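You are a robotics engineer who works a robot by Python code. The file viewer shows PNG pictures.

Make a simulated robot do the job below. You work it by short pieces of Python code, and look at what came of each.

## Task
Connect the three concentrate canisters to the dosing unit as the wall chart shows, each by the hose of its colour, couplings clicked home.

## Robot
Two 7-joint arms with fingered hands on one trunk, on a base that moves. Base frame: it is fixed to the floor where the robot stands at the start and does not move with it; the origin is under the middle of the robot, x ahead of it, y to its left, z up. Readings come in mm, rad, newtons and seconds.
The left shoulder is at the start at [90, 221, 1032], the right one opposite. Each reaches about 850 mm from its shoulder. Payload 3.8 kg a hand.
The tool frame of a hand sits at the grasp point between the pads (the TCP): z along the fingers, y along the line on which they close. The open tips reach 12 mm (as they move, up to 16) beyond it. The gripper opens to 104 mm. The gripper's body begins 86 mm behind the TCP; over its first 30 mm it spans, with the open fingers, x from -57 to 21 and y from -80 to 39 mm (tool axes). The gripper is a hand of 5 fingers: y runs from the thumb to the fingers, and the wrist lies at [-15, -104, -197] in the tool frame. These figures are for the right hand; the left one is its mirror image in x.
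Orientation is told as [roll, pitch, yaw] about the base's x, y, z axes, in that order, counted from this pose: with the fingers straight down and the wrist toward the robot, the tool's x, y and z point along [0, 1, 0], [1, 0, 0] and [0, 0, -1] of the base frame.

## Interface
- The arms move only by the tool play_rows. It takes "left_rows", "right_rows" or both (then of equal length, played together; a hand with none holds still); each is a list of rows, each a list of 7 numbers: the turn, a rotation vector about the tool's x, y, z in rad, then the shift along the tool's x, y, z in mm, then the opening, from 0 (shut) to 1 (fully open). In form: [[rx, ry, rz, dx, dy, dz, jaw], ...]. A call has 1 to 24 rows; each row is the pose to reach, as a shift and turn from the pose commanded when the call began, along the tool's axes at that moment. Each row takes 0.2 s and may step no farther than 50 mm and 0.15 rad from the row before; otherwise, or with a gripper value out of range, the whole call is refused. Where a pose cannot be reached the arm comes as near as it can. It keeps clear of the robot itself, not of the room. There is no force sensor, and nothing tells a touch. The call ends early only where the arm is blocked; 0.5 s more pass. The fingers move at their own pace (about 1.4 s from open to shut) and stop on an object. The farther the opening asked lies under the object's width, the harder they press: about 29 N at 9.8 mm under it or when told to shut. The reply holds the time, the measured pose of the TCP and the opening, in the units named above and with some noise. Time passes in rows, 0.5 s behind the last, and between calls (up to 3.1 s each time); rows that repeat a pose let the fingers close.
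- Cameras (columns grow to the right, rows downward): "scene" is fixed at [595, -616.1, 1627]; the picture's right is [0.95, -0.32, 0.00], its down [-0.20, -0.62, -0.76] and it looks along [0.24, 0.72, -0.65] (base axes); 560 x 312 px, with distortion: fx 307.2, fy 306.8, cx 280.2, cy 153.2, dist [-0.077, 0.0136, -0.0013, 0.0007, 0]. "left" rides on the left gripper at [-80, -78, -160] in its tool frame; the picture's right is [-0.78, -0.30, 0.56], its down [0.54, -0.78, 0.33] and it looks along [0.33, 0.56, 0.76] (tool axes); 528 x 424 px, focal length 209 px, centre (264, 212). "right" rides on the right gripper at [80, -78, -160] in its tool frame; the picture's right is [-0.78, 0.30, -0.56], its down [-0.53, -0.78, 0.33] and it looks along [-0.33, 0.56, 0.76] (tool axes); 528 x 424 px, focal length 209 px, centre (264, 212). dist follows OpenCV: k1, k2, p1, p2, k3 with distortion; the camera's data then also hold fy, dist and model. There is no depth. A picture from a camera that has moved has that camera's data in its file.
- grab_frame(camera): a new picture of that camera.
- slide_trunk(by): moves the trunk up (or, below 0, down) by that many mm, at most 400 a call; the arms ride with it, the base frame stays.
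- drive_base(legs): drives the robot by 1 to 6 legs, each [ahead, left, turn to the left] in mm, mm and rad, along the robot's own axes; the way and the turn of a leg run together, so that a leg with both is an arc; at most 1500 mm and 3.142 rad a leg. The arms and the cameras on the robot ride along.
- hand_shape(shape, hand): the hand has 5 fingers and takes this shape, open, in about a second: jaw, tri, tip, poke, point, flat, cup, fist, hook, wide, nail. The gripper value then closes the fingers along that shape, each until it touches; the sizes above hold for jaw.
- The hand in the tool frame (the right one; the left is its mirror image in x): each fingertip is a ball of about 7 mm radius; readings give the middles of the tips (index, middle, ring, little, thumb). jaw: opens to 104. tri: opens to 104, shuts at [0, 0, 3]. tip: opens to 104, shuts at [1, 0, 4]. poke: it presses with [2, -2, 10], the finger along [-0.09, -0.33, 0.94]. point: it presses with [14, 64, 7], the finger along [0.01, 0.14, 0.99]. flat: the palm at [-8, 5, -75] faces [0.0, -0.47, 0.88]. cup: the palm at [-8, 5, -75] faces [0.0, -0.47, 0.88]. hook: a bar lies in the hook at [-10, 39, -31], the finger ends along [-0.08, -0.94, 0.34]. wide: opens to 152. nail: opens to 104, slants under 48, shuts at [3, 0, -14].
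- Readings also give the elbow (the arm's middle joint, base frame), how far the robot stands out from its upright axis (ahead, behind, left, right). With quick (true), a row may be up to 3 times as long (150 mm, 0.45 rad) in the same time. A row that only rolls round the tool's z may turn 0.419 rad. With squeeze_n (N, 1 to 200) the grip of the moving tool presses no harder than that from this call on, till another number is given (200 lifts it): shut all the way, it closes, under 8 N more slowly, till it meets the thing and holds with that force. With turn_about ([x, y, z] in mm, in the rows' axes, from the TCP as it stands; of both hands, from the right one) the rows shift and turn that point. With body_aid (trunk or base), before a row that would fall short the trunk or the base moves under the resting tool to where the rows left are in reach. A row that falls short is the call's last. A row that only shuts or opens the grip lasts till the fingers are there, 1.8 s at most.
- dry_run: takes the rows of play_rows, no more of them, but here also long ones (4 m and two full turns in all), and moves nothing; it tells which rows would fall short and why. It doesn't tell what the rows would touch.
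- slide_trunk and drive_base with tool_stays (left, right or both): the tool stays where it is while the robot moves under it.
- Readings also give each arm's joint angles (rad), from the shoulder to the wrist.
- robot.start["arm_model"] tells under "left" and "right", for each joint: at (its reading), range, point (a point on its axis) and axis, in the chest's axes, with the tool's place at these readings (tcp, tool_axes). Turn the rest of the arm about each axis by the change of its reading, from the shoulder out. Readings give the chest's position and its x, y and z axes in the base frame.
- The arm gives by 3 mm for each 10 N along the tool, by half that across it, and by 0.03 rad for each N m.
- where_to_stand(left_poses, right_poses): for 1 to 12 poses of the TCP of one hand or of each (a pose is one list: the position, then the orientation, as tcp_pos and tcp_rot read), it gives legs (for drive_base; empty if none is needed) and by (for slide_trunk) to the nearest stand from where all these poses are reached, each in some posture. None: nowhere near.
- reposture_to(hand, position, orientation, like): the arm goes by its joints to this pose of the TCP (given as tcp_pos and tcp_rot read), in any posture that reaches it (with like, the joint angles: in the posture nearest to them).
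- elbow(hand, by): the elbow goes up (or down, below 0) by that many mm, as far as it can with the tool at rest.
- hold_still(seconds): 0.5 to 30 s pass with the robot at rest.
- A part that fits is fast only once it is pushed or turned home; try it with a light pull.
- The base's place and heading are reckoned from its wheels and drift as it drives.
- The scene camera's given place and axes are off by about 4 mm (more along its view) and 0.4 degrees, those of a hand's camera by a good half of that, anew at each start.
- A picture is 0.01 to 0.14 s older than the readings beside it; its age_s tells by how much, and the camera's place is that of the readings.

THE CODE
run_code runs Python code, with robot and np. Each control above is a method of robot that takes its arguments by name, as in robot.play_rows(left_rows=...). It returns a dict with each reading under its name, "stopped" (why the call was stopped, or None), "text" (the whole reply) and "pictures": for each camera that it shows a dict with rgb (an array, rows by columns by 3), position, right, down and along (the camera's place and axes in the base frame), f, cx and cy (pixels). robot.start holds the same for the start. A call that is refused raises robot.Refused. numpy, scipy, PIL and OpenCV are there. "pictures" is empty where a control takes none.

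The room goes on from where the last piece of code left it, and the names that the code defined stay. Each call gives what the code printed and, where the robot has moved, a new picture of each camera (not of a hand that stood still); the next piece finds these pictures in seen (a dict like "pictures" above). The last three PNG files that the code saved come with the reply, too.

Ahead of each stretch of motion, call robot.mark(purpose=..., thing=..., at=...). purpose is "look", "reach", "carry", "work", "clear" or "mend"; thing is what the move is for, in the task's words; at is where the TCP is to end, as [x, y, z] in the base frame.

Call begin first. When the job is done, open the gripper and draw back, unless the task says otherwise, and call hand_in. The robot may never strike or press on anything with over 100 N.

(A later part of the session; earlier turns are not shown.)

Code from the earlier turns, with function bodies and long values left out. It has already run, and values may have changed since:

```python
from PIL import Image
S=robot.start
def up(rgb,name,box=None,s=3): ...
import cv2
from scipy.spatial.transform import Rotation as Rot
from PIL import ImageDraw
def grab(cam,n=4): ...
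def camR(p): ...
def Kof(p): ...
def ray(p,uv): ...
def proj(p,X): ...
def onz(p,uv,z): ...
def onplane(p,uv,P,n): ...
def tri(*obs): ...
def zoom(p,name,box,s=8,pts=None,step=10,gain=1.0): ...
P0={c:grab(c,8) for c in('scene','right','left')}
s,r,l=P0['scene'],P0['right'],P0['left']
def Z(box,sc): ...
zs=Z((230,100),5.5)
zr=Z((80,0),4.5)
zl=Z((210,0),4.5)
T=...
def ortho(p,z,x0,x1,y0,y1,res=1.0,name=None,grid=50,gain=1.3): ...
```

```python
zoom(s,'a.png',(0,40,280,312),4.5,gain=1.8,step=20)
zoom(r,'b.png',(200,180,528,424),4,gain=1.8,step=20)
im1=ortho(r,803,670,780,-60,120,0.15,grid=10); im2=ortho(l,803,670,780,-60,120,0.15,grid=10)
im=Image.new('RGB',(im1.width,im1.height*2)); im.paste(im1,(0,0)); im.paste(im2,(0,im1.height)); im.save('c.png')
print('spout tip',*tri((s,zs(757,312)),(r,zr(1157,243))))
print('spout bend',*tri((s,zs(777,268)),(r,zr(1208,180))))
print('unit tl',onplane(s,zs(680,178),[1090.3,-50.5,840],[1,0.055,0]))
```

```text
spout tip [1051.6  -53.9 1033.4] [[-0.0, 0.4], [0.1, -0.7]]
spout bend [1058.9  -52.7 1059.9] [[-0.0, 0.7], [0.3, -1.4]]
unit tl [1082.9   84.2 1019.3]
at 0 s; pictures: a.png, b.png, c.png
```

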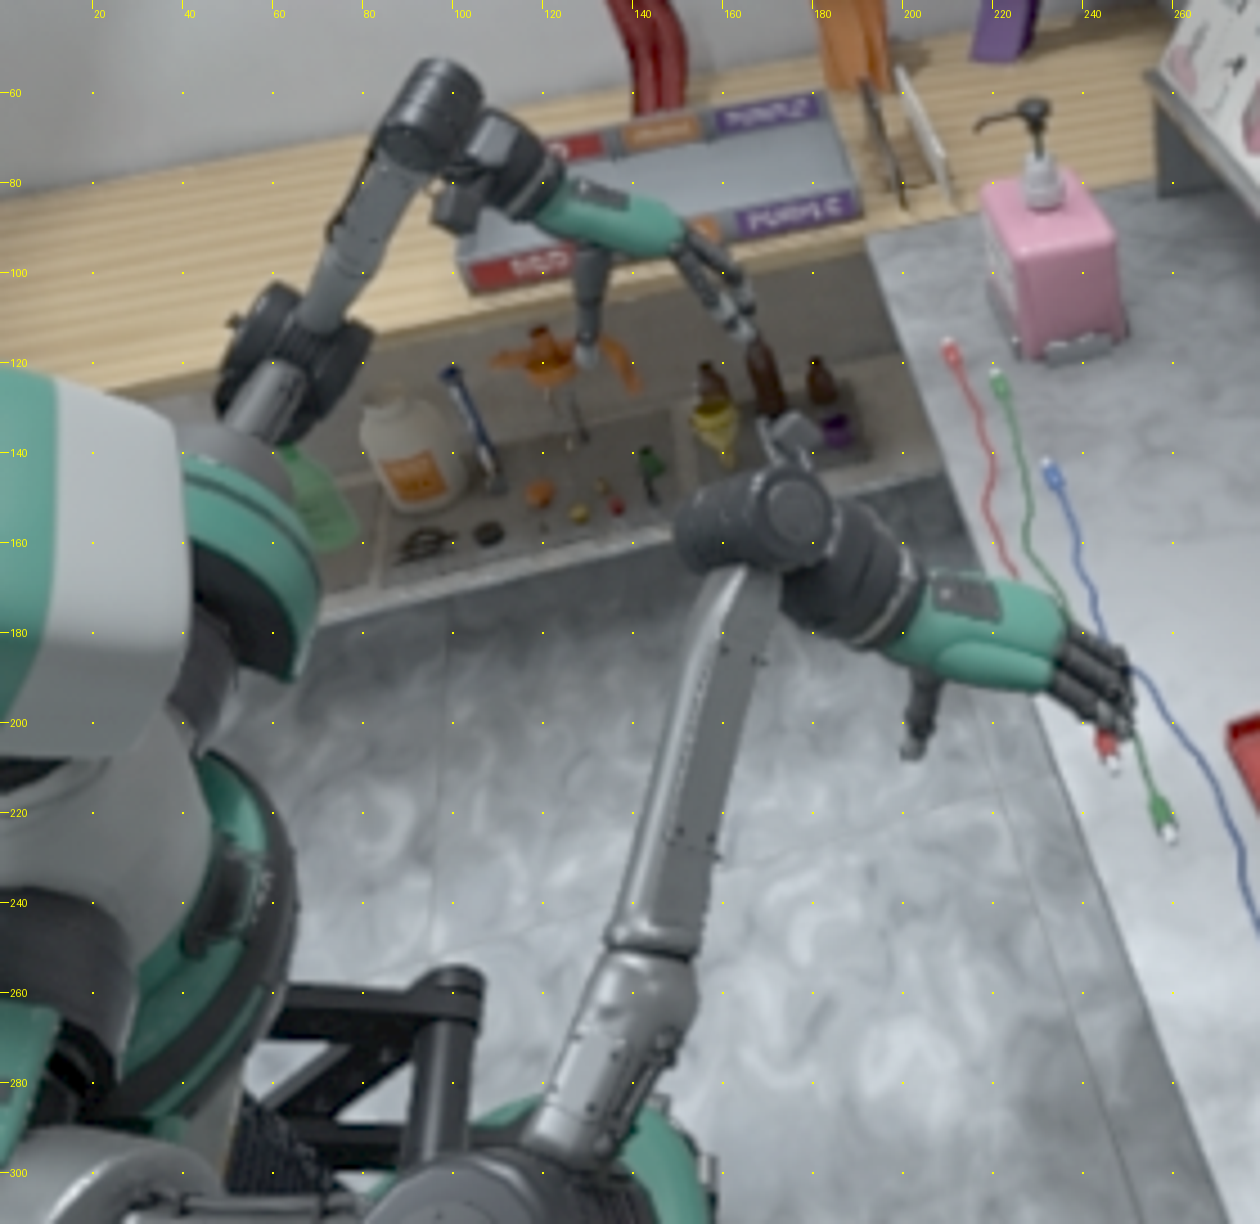

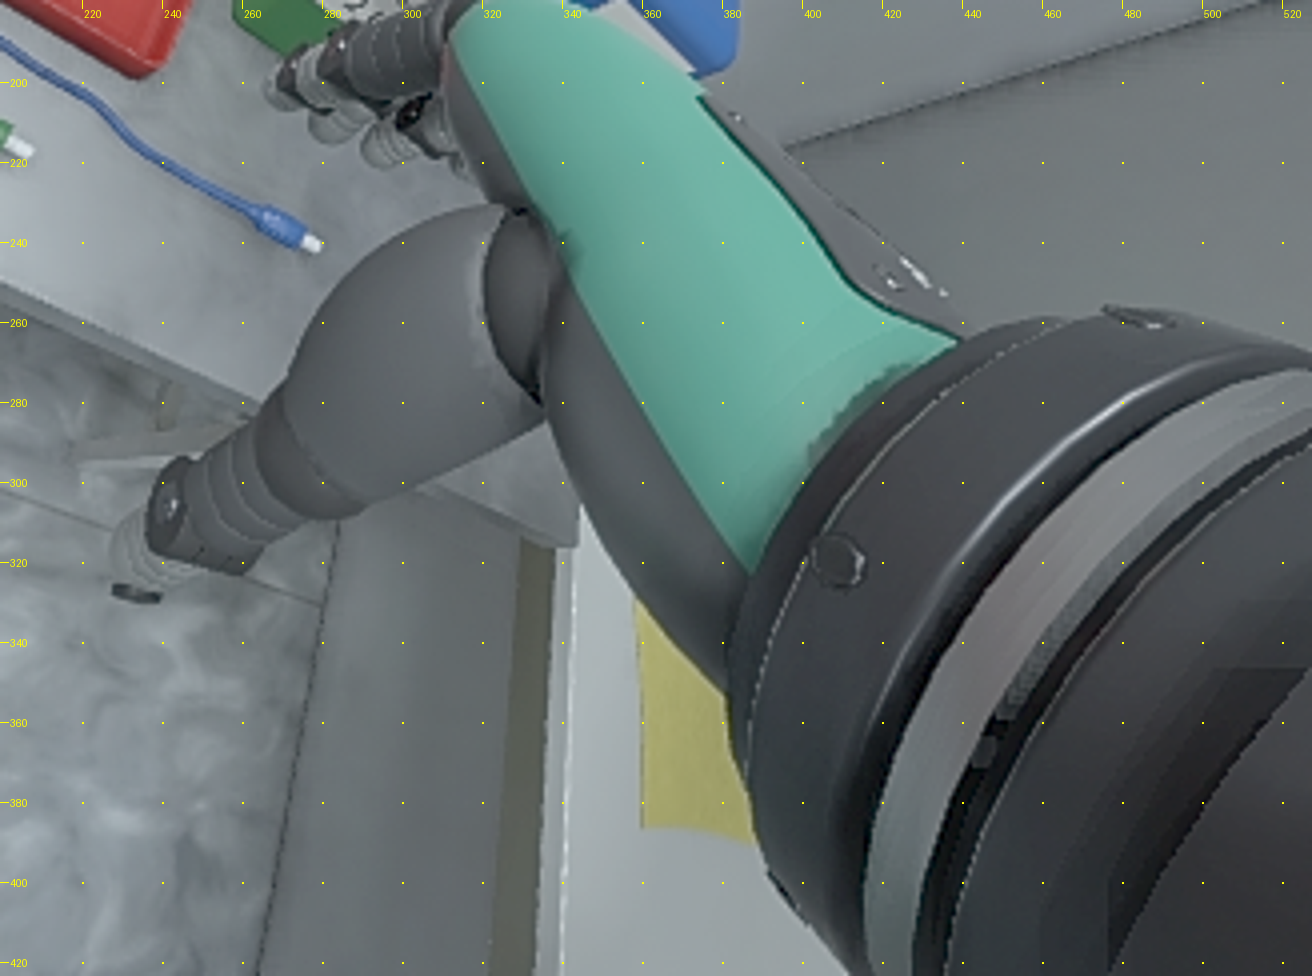

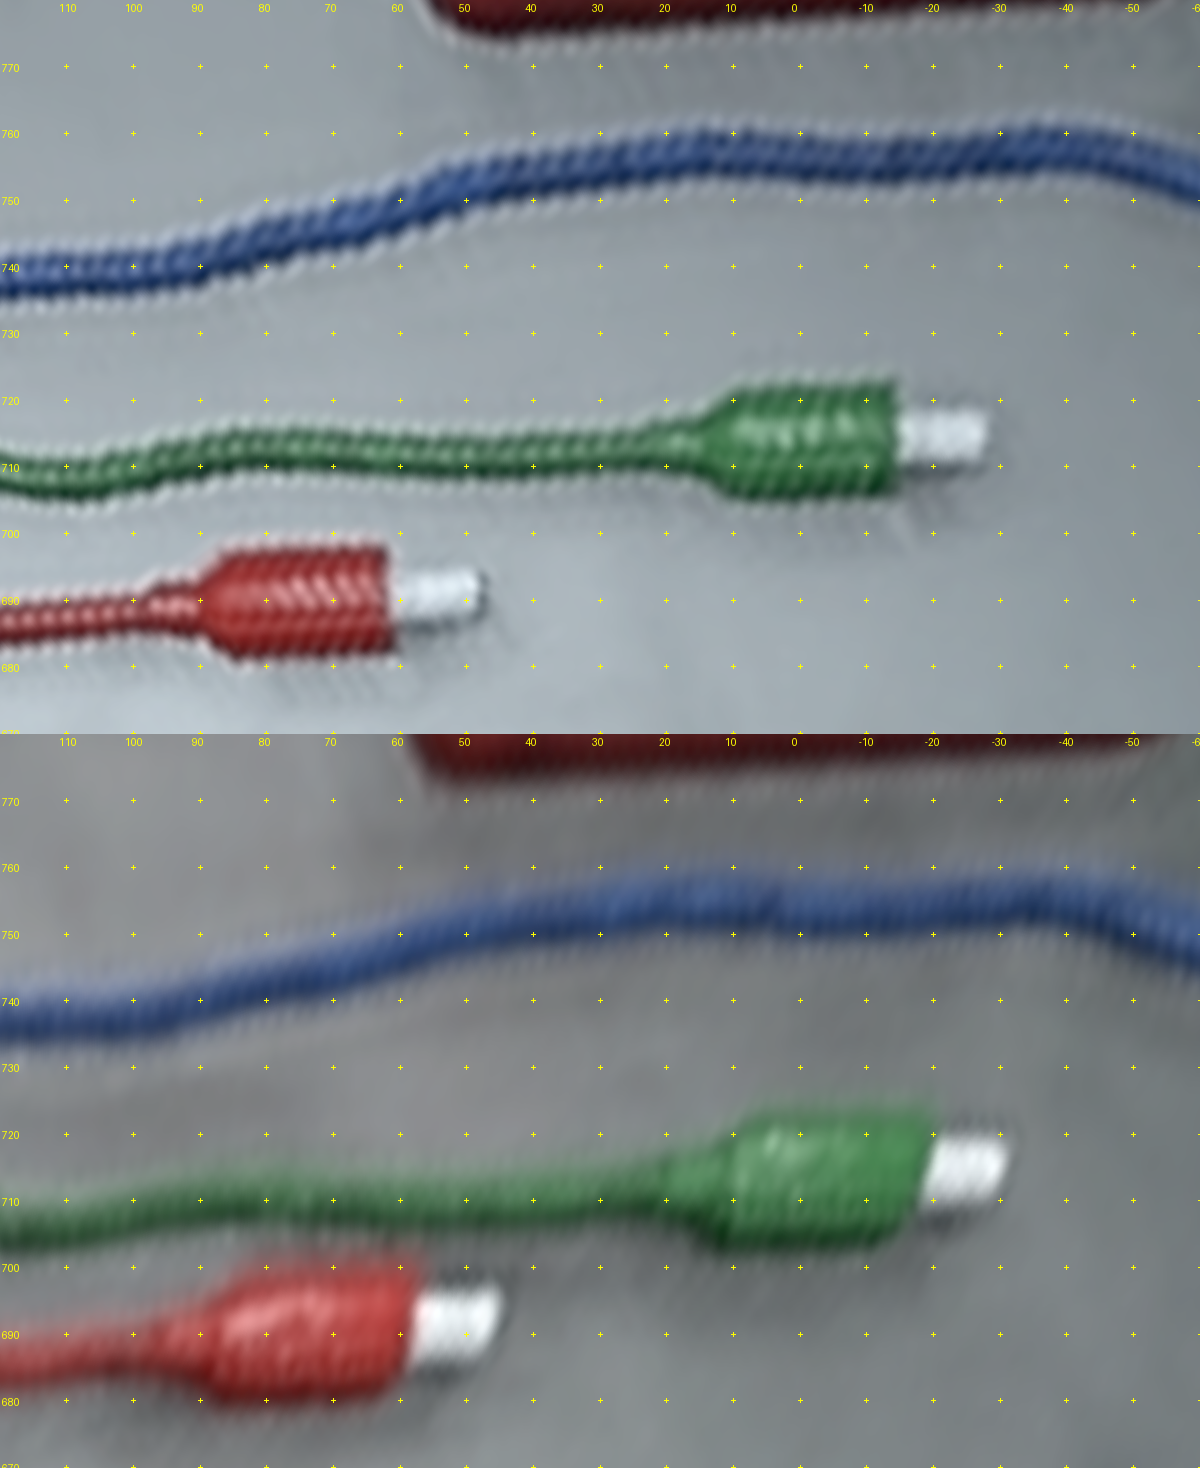

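```python
zoom(l,'a.png',(300,60,528,424),3.5,gain=2,step=20)
zb=Z((200,180),4)
for q in [(338,520),(258,970)]: print('floor line right',onz(r,zb(*q),0))
for q in [(578,520),(562,970)]: print('counter edge', [onz(r,zb(*q),z) for z in (700,750,795)])
print('bench corner',onz(r,zb(580,546),775))
for q in [(300,290),(50,175)]: pass
za=Z((0,40),4.5)
print('left bench',onz(s,za(865,238),795),onz(s,za(100,392),795))
def Rrpy(rpy):
    R0=np.array([[0,1,0],[1,0,0],[0,0,-1]],float).T
    return Rot.from_euler('xyz',rpy).as_matrix()@R0
def rpyR(R):
    R0=np.array([[0,1,0],[1,0,0],[0,0,-1]],float).T
    return Rot.from_matrix(R@R0.T).as_euler('xyz')
def plugR(hand,az,t,roll=0,pitch=0):
    """tool axes for a plug that points along azimuth az (deg), index side ahead, fingers leaning ahead by t, rolled toward the finger side by roll"""
    a=np.radians(az); f=np.array([np.cos(a),np.sin(a),0]); d=np.array([0,0,-1.]); t=np.radians(t)
    z=f*np.sin(t)+d*np.cos(t); xi=f*np.cos(t)-d*np.sin(t)
    x=xi if hand=='right' else -xi
    R=np.array([x,np.cross(z,x),z]).T
    sg=1 if hand=='right' else -1
    R=Rot.from_rotvec(f*np.radians(roll)*sg).as_matrix()@R
    return Rot.from_rotvec(np.cross(f,[0,0,1])*np.radians(pitch)).as_matrix()@R
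def pose(p,R): return [float(v) for v in p]+[float(v) for v in rpyR(R)]
for h in('left','right'):
    R=plugR(h,3,35,40); w=np.array([-15 if h=='right' else 15,-104,-197]); print(h,'wrist offset',R@w)
for nm,h,p,ro in [('C','right',(1076,-127,842),0),('C','left',(1076,-127,842),45),('B','left',(1072,-51,842),45),('A','left',(1068,25,842),45),('blue','left',(905,-290,846),45),('blue','right',(905,-290,846),30)]:
    o=robot.where_to_stand(**{h+'_poses':[pose(p,plugR(h,3,35,ro))]}); print(nm,h,o['text'])
```

```text
floor line right [ 836.6 -860.8    0. ]
floor line right [ 299.  -899.7    0. ]
counter edge [array([ 739.9, -553.2,  700. ]), array([ 718.1, -490.4,  750. ]), array([ 698.5, -434. ,  795. ])]
counter edge [array([ 477.2, -571.7,  700. ]), array([ 483.8, -507. ,  750. ]), array([ 489.7, -448.7,  795. ])]
bench corner [ 692.3 -463.   775. ]
left bench [602.2 944.7 795. ] [-243.9  895.2  795. ]
left wrist offset [-126.1   11.9  183.9]
right wrist offset [-124.1  -25.1  183.9]
C right legs: [[375.0, 75.0, 0.0]]
by: 0.0
C left legs: [[375.0, -225.0, 0.0]]
by: 0.0
B left legs: [[375.0, -150.0, 0.0]]
by: 0.0
A left legs: [[375.0, -75.0, 0.0]]
by: 0.0
blue left legs: [[300.0, -225.0, 0.0]]
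by: 0.0
blue right legs: [[225.0, 0.0, 0.0]]
by: 0.0
at 0 s; pictures: scene, a.png
```

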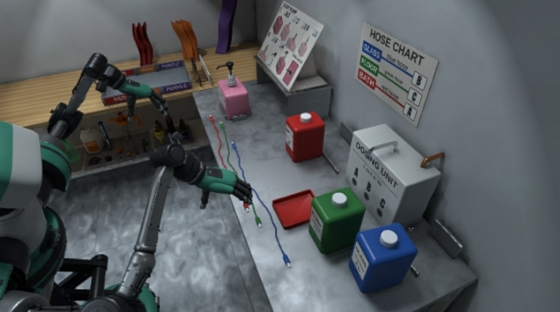

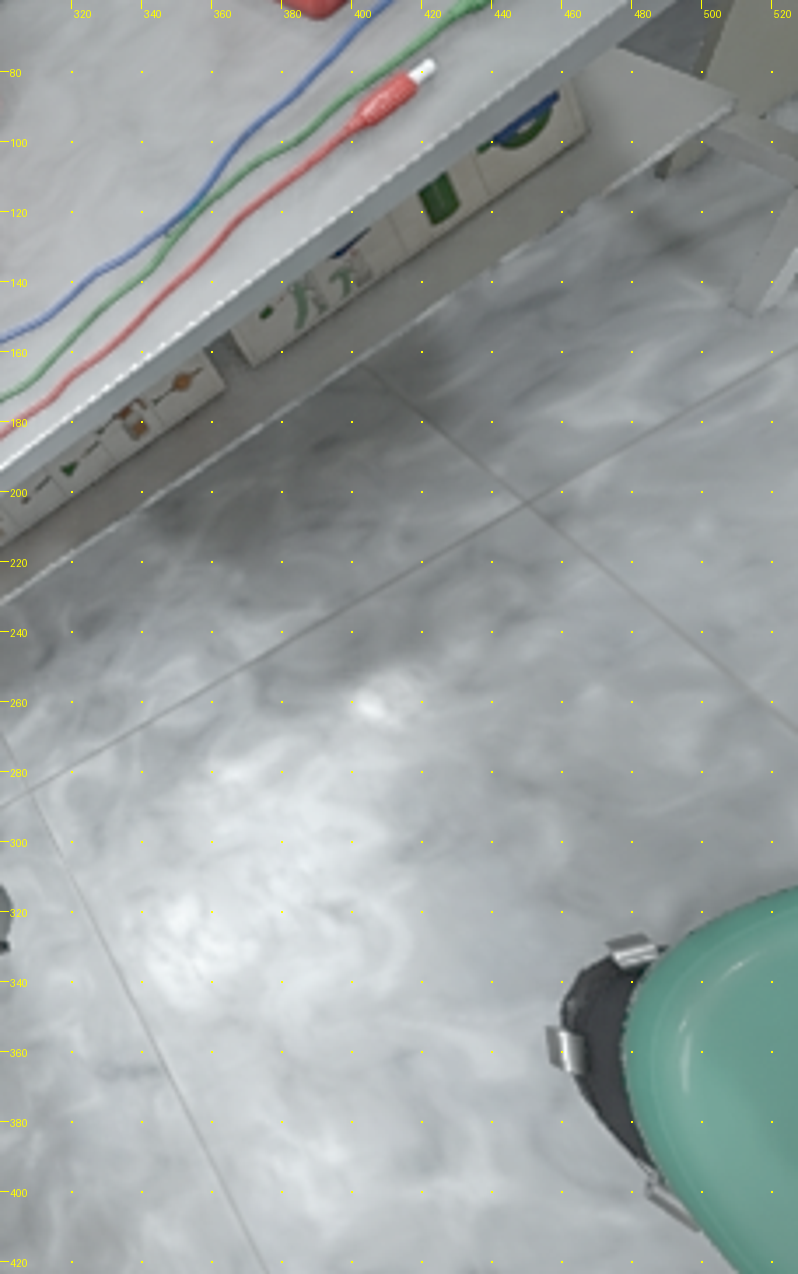

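```python
zc=Z((300,60),3.5)
print('bracket',*tri((l,zc(565,1050)),(s,za(710,1168))))
print('bracket2',*tri((l,zc(632,948)),(s,za(660,1102))))
for z in(100,200,300): print(z,onz(l,zc(548,1040),z),onz(l,zc(735,105),z),onz(l,zc(0,603),z))
print('leg foot',onz(l,zc(755,315),0),onz(l,zc(668,178),0))
print('knee',[onplane(s,za(480,985),[0,y,0],[0,1,0]) for y in (40,70,100)])
print('chest front',[onplane(s,za(298,900),[0,y,0],[0,1,0]) for y in (0,)])
AM=S['arm_model']
def fk(h,q):
    m=AM[h]; R=np.eye(3); t=np.zeros(3); pts=[];axs=[]
    for i in range(7):
        a=np.array(m['axis'][i]);a/=np.linalg.norm(a);p=np.array(m['point'][i])
        pts.append(R@p+t);axs.append(R@a)
        Ri=Rot.from_rotvec(a*(q[i]-m['at'][i])).as_matrix()
        t=R@(p-Ri@p)+t;R=R@Ri
    return R@np.array(m['tcp'])+t,R@np.array(m['tool_axes']).T,np.array(pts),np.array(axs)
CH0=(np.array(S['chest position']),np.array(S['chest axes']).T)
def chest(bx,by,hd=0):
    Rz=Rot.from_euler('z',hd).as_matrix(); return Rz@CH0[0]+[bx,by,0],Rz@CH0[1]
def ik(h,p,R,q0,ch,it=60,w0=0.0):
    pc=ch[1].T@(np.array(p)-ch[0]);Rc=ch[1].T@R; q=np.array(q0,float); rg=np.array(AM[h]['range']); lo,hi=rg[:,0]+.04,rg[:,1]-.04
    for _ in range(it):
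        P,Rr,pts,axs=fk(h,q)
        e=np.r_[(pc-P)/300,Rot.from_matrix(Rc@Rr.T).as_rotvec()]
        if np.linalg.norm(e)<2e-4: break
        J=np.vstack([np.cross(axs,P-pts).T/300,axs.T])
        W=np.ones(7)
        for k in range(2):
            Jw=J*W; dq=W*(Jw.T@np.linalg.solve(Jw@Jw.T+1e-3*np.eye(6),e))
            blk=((q<=lo+1e-6)&(dq<0))|((q>=hi-1e-6)&(dq>0))
            if not blk.any(): break
            W[blk]=0
        dq*=min(1,.3/np.abs(dq).max()) if np.abs(dq).max()>0 else 1
        q=np.clip(q+dq,lo,hi)
    P,Rr,pts,axs=fk(h,q)
    return q,np.linalg.norm(pc-P),np.linalg.norm(Rot.from_matrix(Rc@Rr.T).as_rotvec()),ch[1]@pts[3]+ch[0]
for h in('left','right'):
    P,Rr,pts,_=fk(h,S[h+'_joint angles']); print(CH0[1]@P+CH0[0],np.linalg.norm(pts[3]-pts[1]),np.linalg.norm(pts[5]-pts[3]))
    q=np.array(S[h+'_joint angles']);
    for e in(0.04,.2,.4,.6):
        q[3]=e;pts=fk(h,q)[2];print(e,np.linalg.norm(pts[5]-pts[1]))
```

```text
bracket [149.7 283.6 -56.6] [[-6.5, -7.7], [-5.1, 1.6]]
bracket2 [222.5 193.3 276.4] [[3.4, 3.1], [2.0, -0.8]]
100 [160.5 289.7 100. ] [ 948.  -511.1  100. ] [886.2 611.5 100. ]
200 [177.3 290.3 200. ] [ 893.7 -438.2  200. ] [837.4 582.9 200. ]
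300 [194.2 290.8 300. ] [ 839.4 -365.3  300. ] [788.7 554.4 300. ]
leg foot [ 738.6 -391.     0. ] [ 961.6 -472.3    0. ]
knee [array([220.9,  40. , 746.2]), array([203.8,  70. , 706. ]), array([186.7, 100. , 665.7])]
chest front [array([182.2,   0. , 925.9])]
[ 425.4  374.6 1048.4] 293.4768451536393 329.3207558380167
0.04 621.0312339094986
0.2 622.791197798703
0.4 619.4087179352568
0.6 609.8583179080549
[ 616.1  -53.4 1004.8] 293.52996683680954 329.34064233846436
0.04 621.1065624728137
0.2 622.8640479800142
0.4 619.4777804101739
0.6 609.9228616254759
at 0 s; pictures: none, as the robot has not moved
```

```python
LOG=[]   # pictures with the readings beside them
ST={'last':S,'stand':0}
def upd(o):
    ST['last']=o; 
    if o.get('stopped'): print('STOPPED',o['stopped'])
    return o
def cur(h,o=None):
    o=o or ST['last']; return np.array(o[h+'_tcp_pos'],float),Rrpy(o[h+'_tcp_rot'])
def snap(cam,n=4,tag=''):
    os_=[robot.grab_frame(camera=cam) for _ in range(n)]
    ps=[o['pictures'][cam] for o in os_]
    p=dict(ps[-1]); p['rgb']=np.mean([q['rgb'].astype(float) for q in ps],0).round().astype(np.uint8)
    for k in('position','right','down','along'): p[k]=np.mean([q[k] for q in ps],0)
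    p['cam']=cam;p['tag']=tag;p['stand']=ST['stand'];p['reads']=[{k:v for k,v in o.items() if k not in('pictures','text')} for o in os_]
    LOG.append(p); return p
def brief(o=None,hs=('left','right')):
    o=o or ST['last']
    for h in hs: print(h,o[h+'_tcp_pos'],o[h+'_tcp_rot'],'w',o[h+'_gripper_width'],'elbow',o[h+'_elbow'],'q',o[h+'_joint angles'])
    print('base',o['robot x, y, heading'],'chest',o['chest position'],o['chest axes'][0],'out',o['stands out'],'t',o['time_s'])
print(robot.grab_frame(camera='right').keys())
for c in P0: P0[c].update(cam=c,tag='start',stand=0); LOG.append(P0[c])
robot.mark(purpose='reach',thing='green canister',at=[922,-133,935])
o=upd(robot.slide_trunk(by=110)); brief()
o=upd(robot.hand_shape(shape='wide',hand='right')); print(o['right_fingertips'])
o=upd(robot.hand_shape(shape='tip',hand='left')); print(o['left_fingertips']); brief()
a=snap('scene',6,'up');b=snap('left',4,'up');c=snap('right',4,'up')
zoom(a,'a.png',(60,10,300,200),5.5,gain=1.8,step=20)
```

```text
dict_keys(['stopped', 'text', 'taken', 'pictures'])
left [426.1, 374.2, 1156.5] [-0.004, 0.001, -0.002] w 103.7 elbow [67.3, 511.3, 1178.1] q [0.6, 1.583, 0.134, 2.042, 1.567, -1.527, 0.473]
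right [616.7, -54.1, 1111.1] [-0.002, 0.004, 0.002] w 103.7 elbow [321.5, -314.6, 1210.7] q [1.859, 0.426, -1.358, 1.396, -1.998, 1.497, -2.206]
base [-2.2, 0.9, 0.004] chest [8.1, 0.7, 1164.9] [0.9918, 0.0, -0.1277] out [694.0, 316.0, 578.0, 388.0] t 2.0
[[5.7, 82.1, -14.7], [-10.9, 81.9, -11.6], [-27.4, 79.3, -14.5], [-45.4, 76.4, -35.7], [-1.4, -83.1, -14.0]]
[[-1.4, 58.6, 2.9], [9.1, -4.1, -45.2], [24.7, -7.1, -53.4], [36.4, -9.1, -56.3], [0.2, -58.5, 1.7]]
left [425.1, 374.5, 1156.1] [-0.004, -0.003, -0.003] w 98.5 elbow [67.1, 511.5, 1181.0] q [0.6, 1.585, 0.136, 2.04, 1.569, -1.529, 0.473]
right [616.7, -52.7, 1112.6] [-0.002, 0.003, 0.002] w 151.6 elbow [322.3, -317.7, 1212.2] q [1.861, 0.428, -1.358, 1.398, -1.998, 1.499, -2.203]
base [-2.1, 0.9, 0.004] chest [7.2, -0.2, 1165.5] [0.9919, 0.0, -0.1271] out [713.0, 316.0, 577.0, 389.0] t 3.8
at 4 s; pictures: scene, right, left, a.png
```

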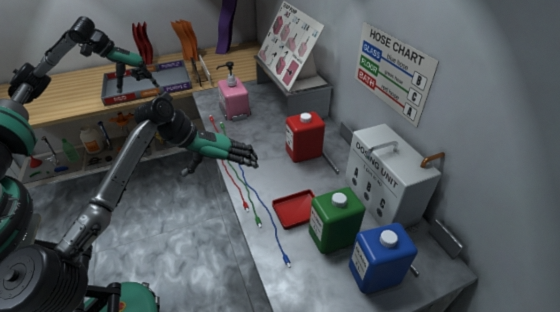

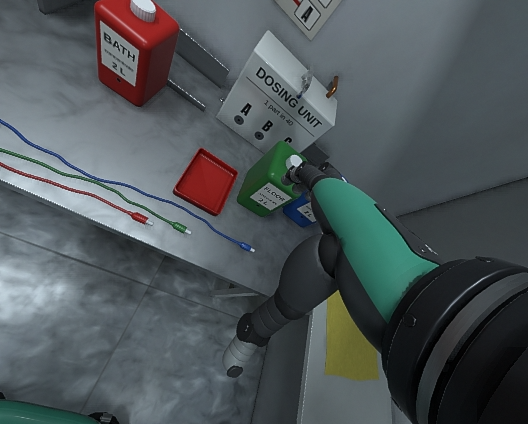

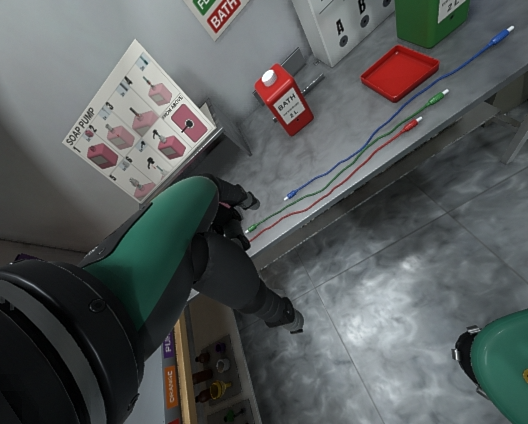

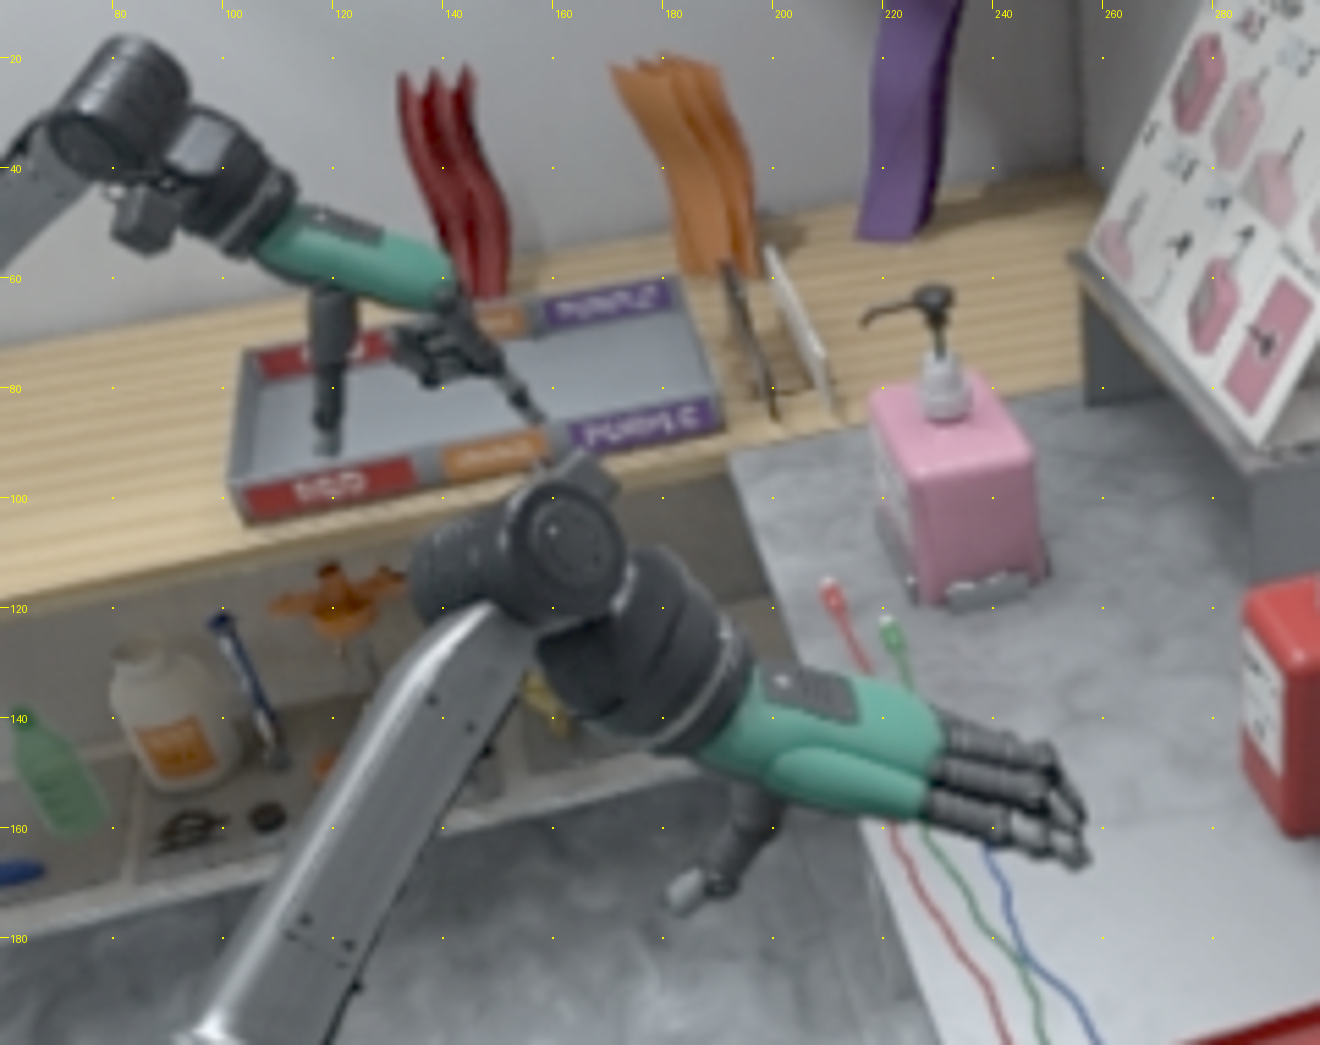

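```python
def reads(n=1):
    return upd(robot.hold_still(seconds=0.5))
print(robot.grab_frame(camera='right')['taken'])
print('base front',[onz(c,(60,402),z) for z in(200,300)],[onz(c,(112,416),z) for z in(200,300)])
robot.mark(purpose='reach',thing='green canister',at=[922,-133,935])
o=upd(robot.drive_base(legs=[[325,-25,0]])); ST['stand']=1; brief()
s1=snap('scene',4,'st1');l1=snap('left',4,'st1');r1=snap('right',4,'st1')
zoom(r1,'a.png',(0,0,528,424),2.5,gain=1.3,step=20);zoom(l1,'b.png',(0,0,528,424),2.5,gain=1.3,step=20)
```

```text
base front [array([242.8, -17.8, 200. ]), array([270.4, -13.6, 300. ])] [array([ 235.8, -186. ,  200. ]), array([ 264. , -166.1,  300. ])]
left [753.4, 350.2, 1157.8] [-0.002, -0.003, -0.005] w 98.4 elbow [396.9, 487.5, 1183.0] q [0.597, 1.593, 0.136, 2.039, 1.574, -1.522, 0.471]
right [942.1, -77.9, 1113.1] [0.0, 0.001, -0.003] w 151.6 elbow [646.4, -338.0, 1211.9] q [1.861, 0.426, -1.358, 1.398, -1.998, 1.501, -2.203]
base [328.0, -21.7, -0.008] chest [332.0, -23.7, 1165.4] [0.992, -0.0027, -0.126] out [712.0, 335.0, 578.0, 388.0] t 7.2
at 7 s; pictures: scene, right, left, a.png, b.png
```

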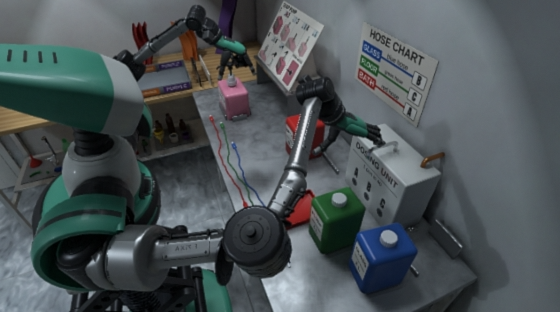

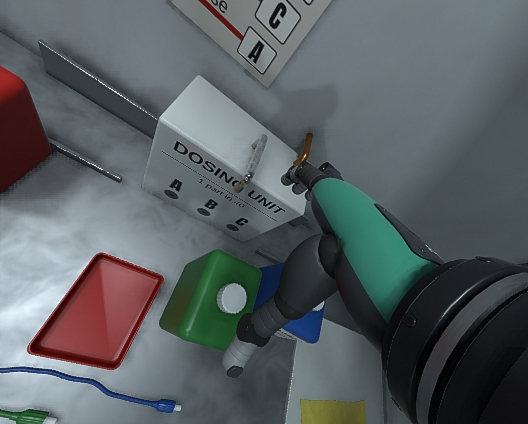

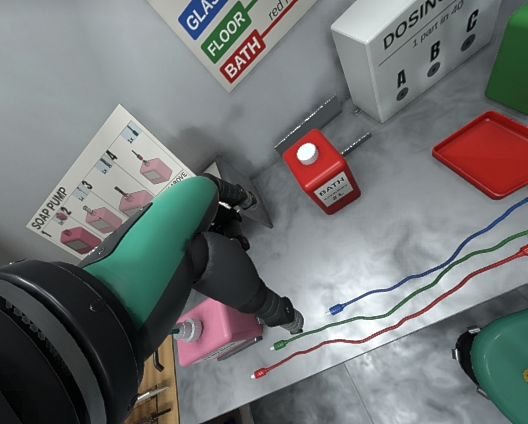

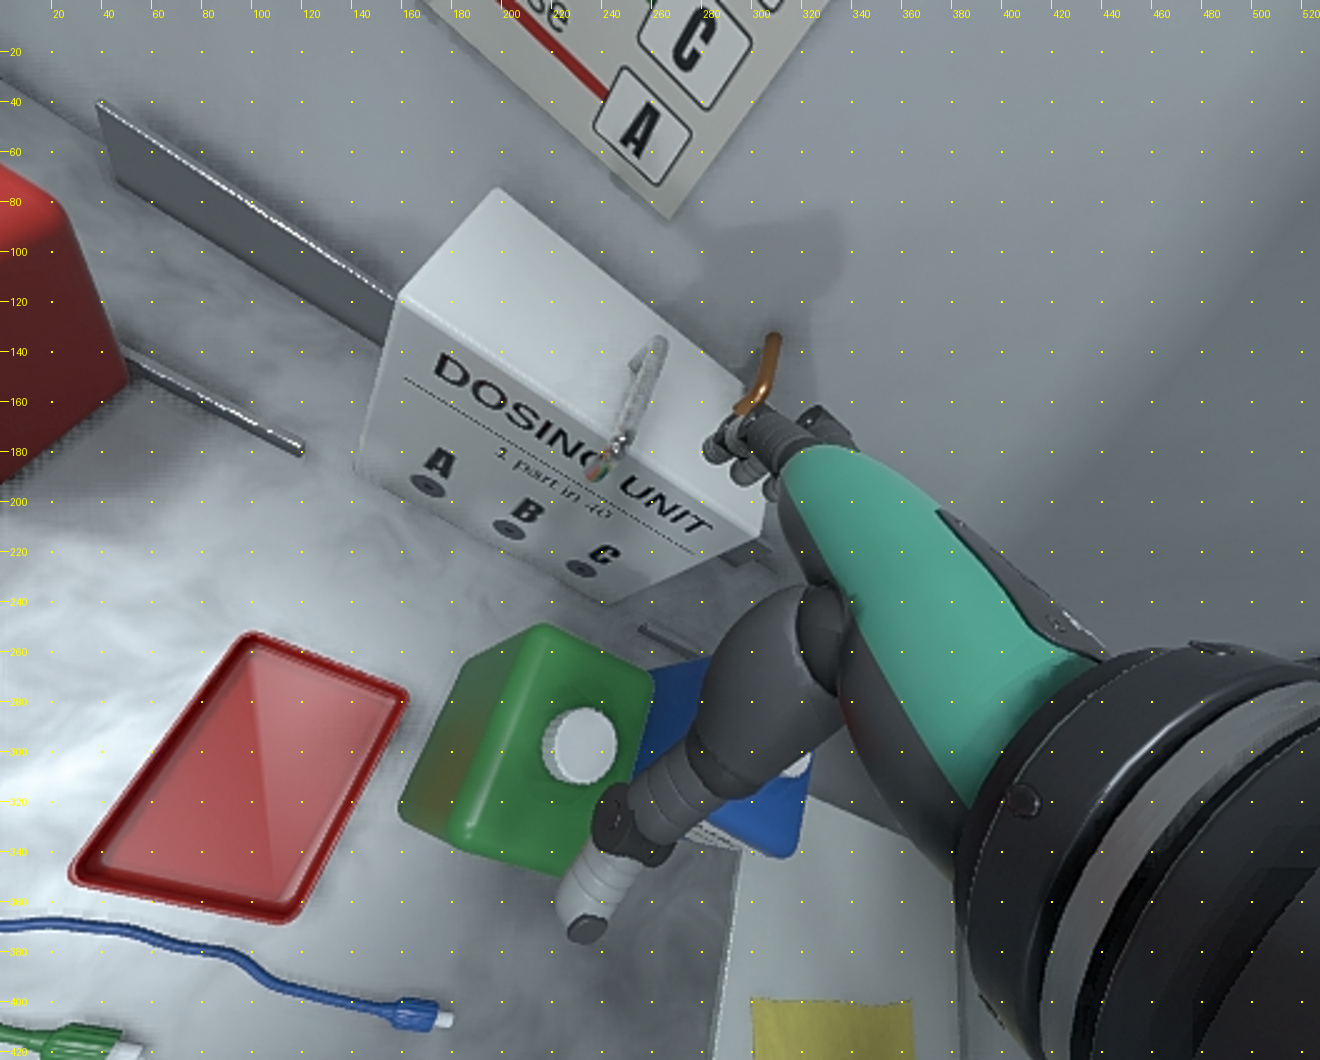

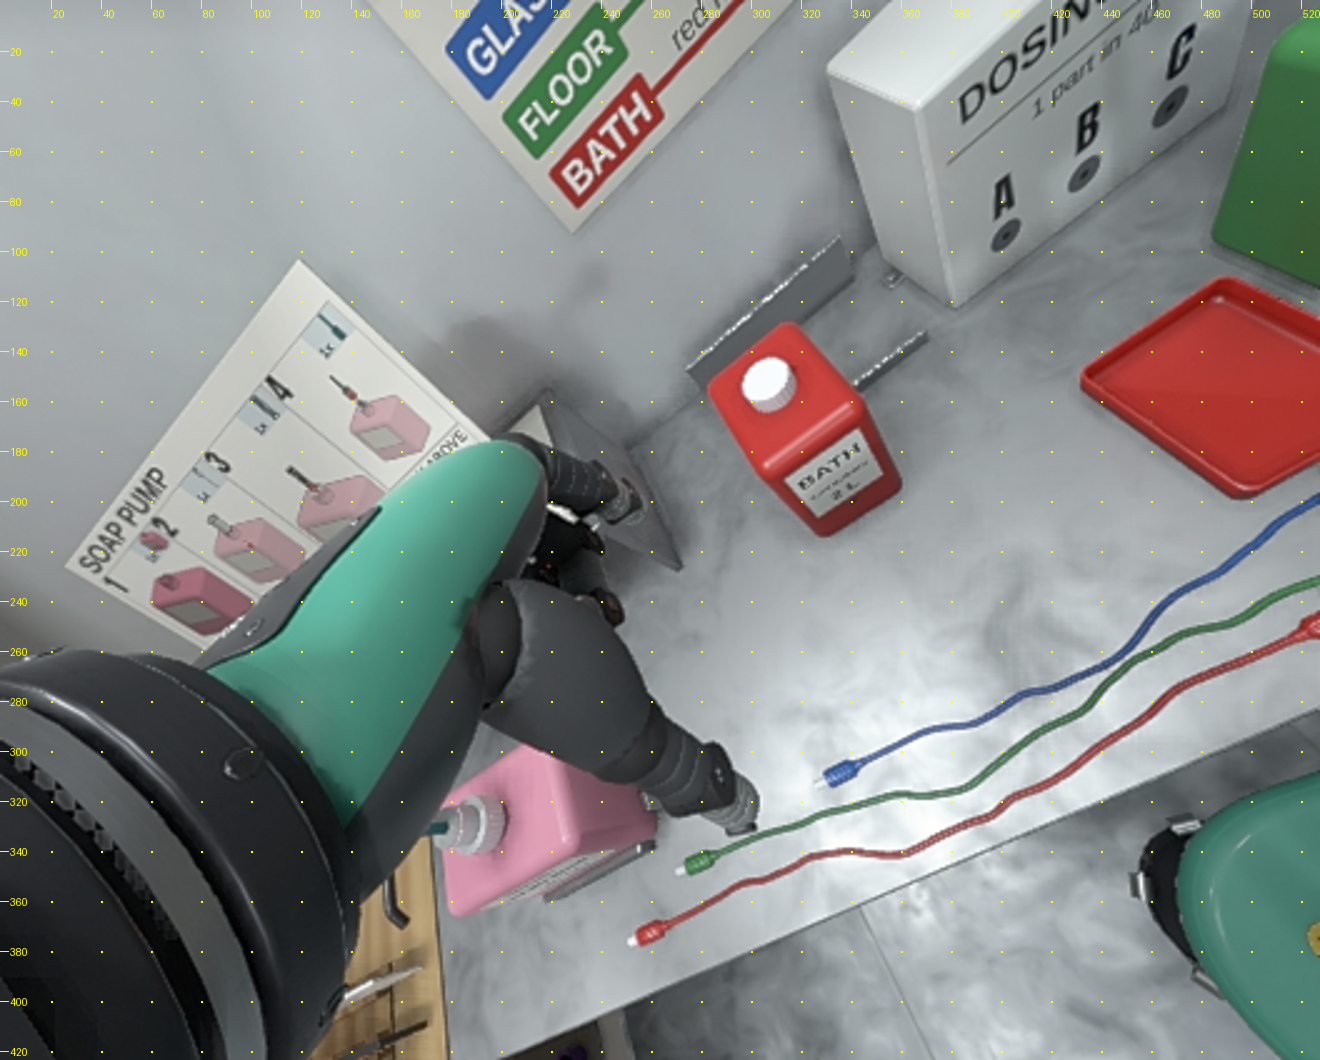

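```python
from scipy.optimize import least_squares
from scipy.sparse import lil_matrix
print(np.array([robot.grab_frame(camera='right')['pictures']['right']['position'] for _ in range(4)]))
print(np.array([robot.grab_frame(camera='right')['pictures']['right']['along'] for _ in range(4)])*1000)
print(r1['reads'][0])
def vplane(P,yaw):
    a=np.radians(yaw); n=np.array([-np.cos(a),-np.sin(a),0]); u=np.array([np.sin(a),-np.cos(a),0]); return dict(P=np.array(P,float),n=n,u=u,v=np.array([0,0,-1.]))
def hplane(z): return dict(P=np.array([0,0,z],float),n=np.array([0,0,1.]),u=np.array([0,-1.,0]),v=np.array([-1.,0,0]))
def rect(p,C,pl,hu,hv,res,color=False):
    us=np.arange(-hu,hu+1e-6,res);vs=np.arange(-hv,hv+1e-6,res);U,V=np.meshgrid(us,vs)
    W=C+U[...,None]*pl['u']+V[...,None]*pl['v']
    c=(W.reshape(-1,3)-p['position'])@camR(p)
    z=np.maximum(c[:,2],1e-3);x=c[:,0]/z;y=c[:,1]/z
    if 'dist' in p:
        k1,k2,p1,p2,k3=p['dist'];r2=np.minimum(x*x+y*y,3);f=1+k1*r2+k2*r2**2
        x,y=x*f+2*p1*x*y+p2*(r2+2*x*x),y*f+p1*(r2+2*y*y)+2*p2*x*y
    u=(x*p['f']+p['cx']).reshape(U.shape).astype(np.float32);v=(y*p.get('fy',p['f'])+p['cy']).reshape(U.shape).astype(np.float32)
    H,Wd=p['rgb'].shape[:2]; ok=(u>=0)&(u<=Wd-1)&(v>=0)&(v<=H-1)&(c[:,2].reshape(U.shape)>10)
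    src=p['rgb'] if color else p['rgb'].astype(np.float32).mean(2)
    return cv2.remap(src,u,v,cv2.INTER_CUBIC),ok
UF=vplane([1090.3,-50.5,841],3.3)
ims=[rect(p,UF['P']+[0,0,65],UF,150,125,.6,True)[0] for p in(r,c,r1,LOG[4],l1,s)]
Image.fromarray(np.vstack([np.hstack(ims[:3]),np.hstack(ims[3:])])).save('a.png')
def tile(ims,nc):
    while len(ims)%nc: ims=ims+[ims[0]*0]
    return np.vstack([np.hstack(ims[i:i+nc]) for i in range(0,len(ims),nc)])
RF=vplane([922,275,846],0)
ims=[rect(p,RF['P']+[0,0,35],RF,60,100,.5,True)[0] for p in(r,c,l,LOG[4],l1)]
Image.fromarray(tile(ims,5)).save('b.png')
ortho(r1,967,780,1100,-380,-40,.35,'c.png',grid=20)
```

```text
[[ 864.5    2.6 1274.5]
 [ 864.5    2.6 1274.5]
 [ 864.5    2.6 1274.5]
 [ 864.5    2.6 1274.5]]
[[ 553.1 -336.  -762.3]
 [ 553.1 -336.  -762.3]
 [ 553.1 -336.  -762.3]
 [ 553.1 -336.  -762.3]]
{'stopped': None, 'taken': ''}
at 7 s; pictures: a.png, b.png, c.png
```

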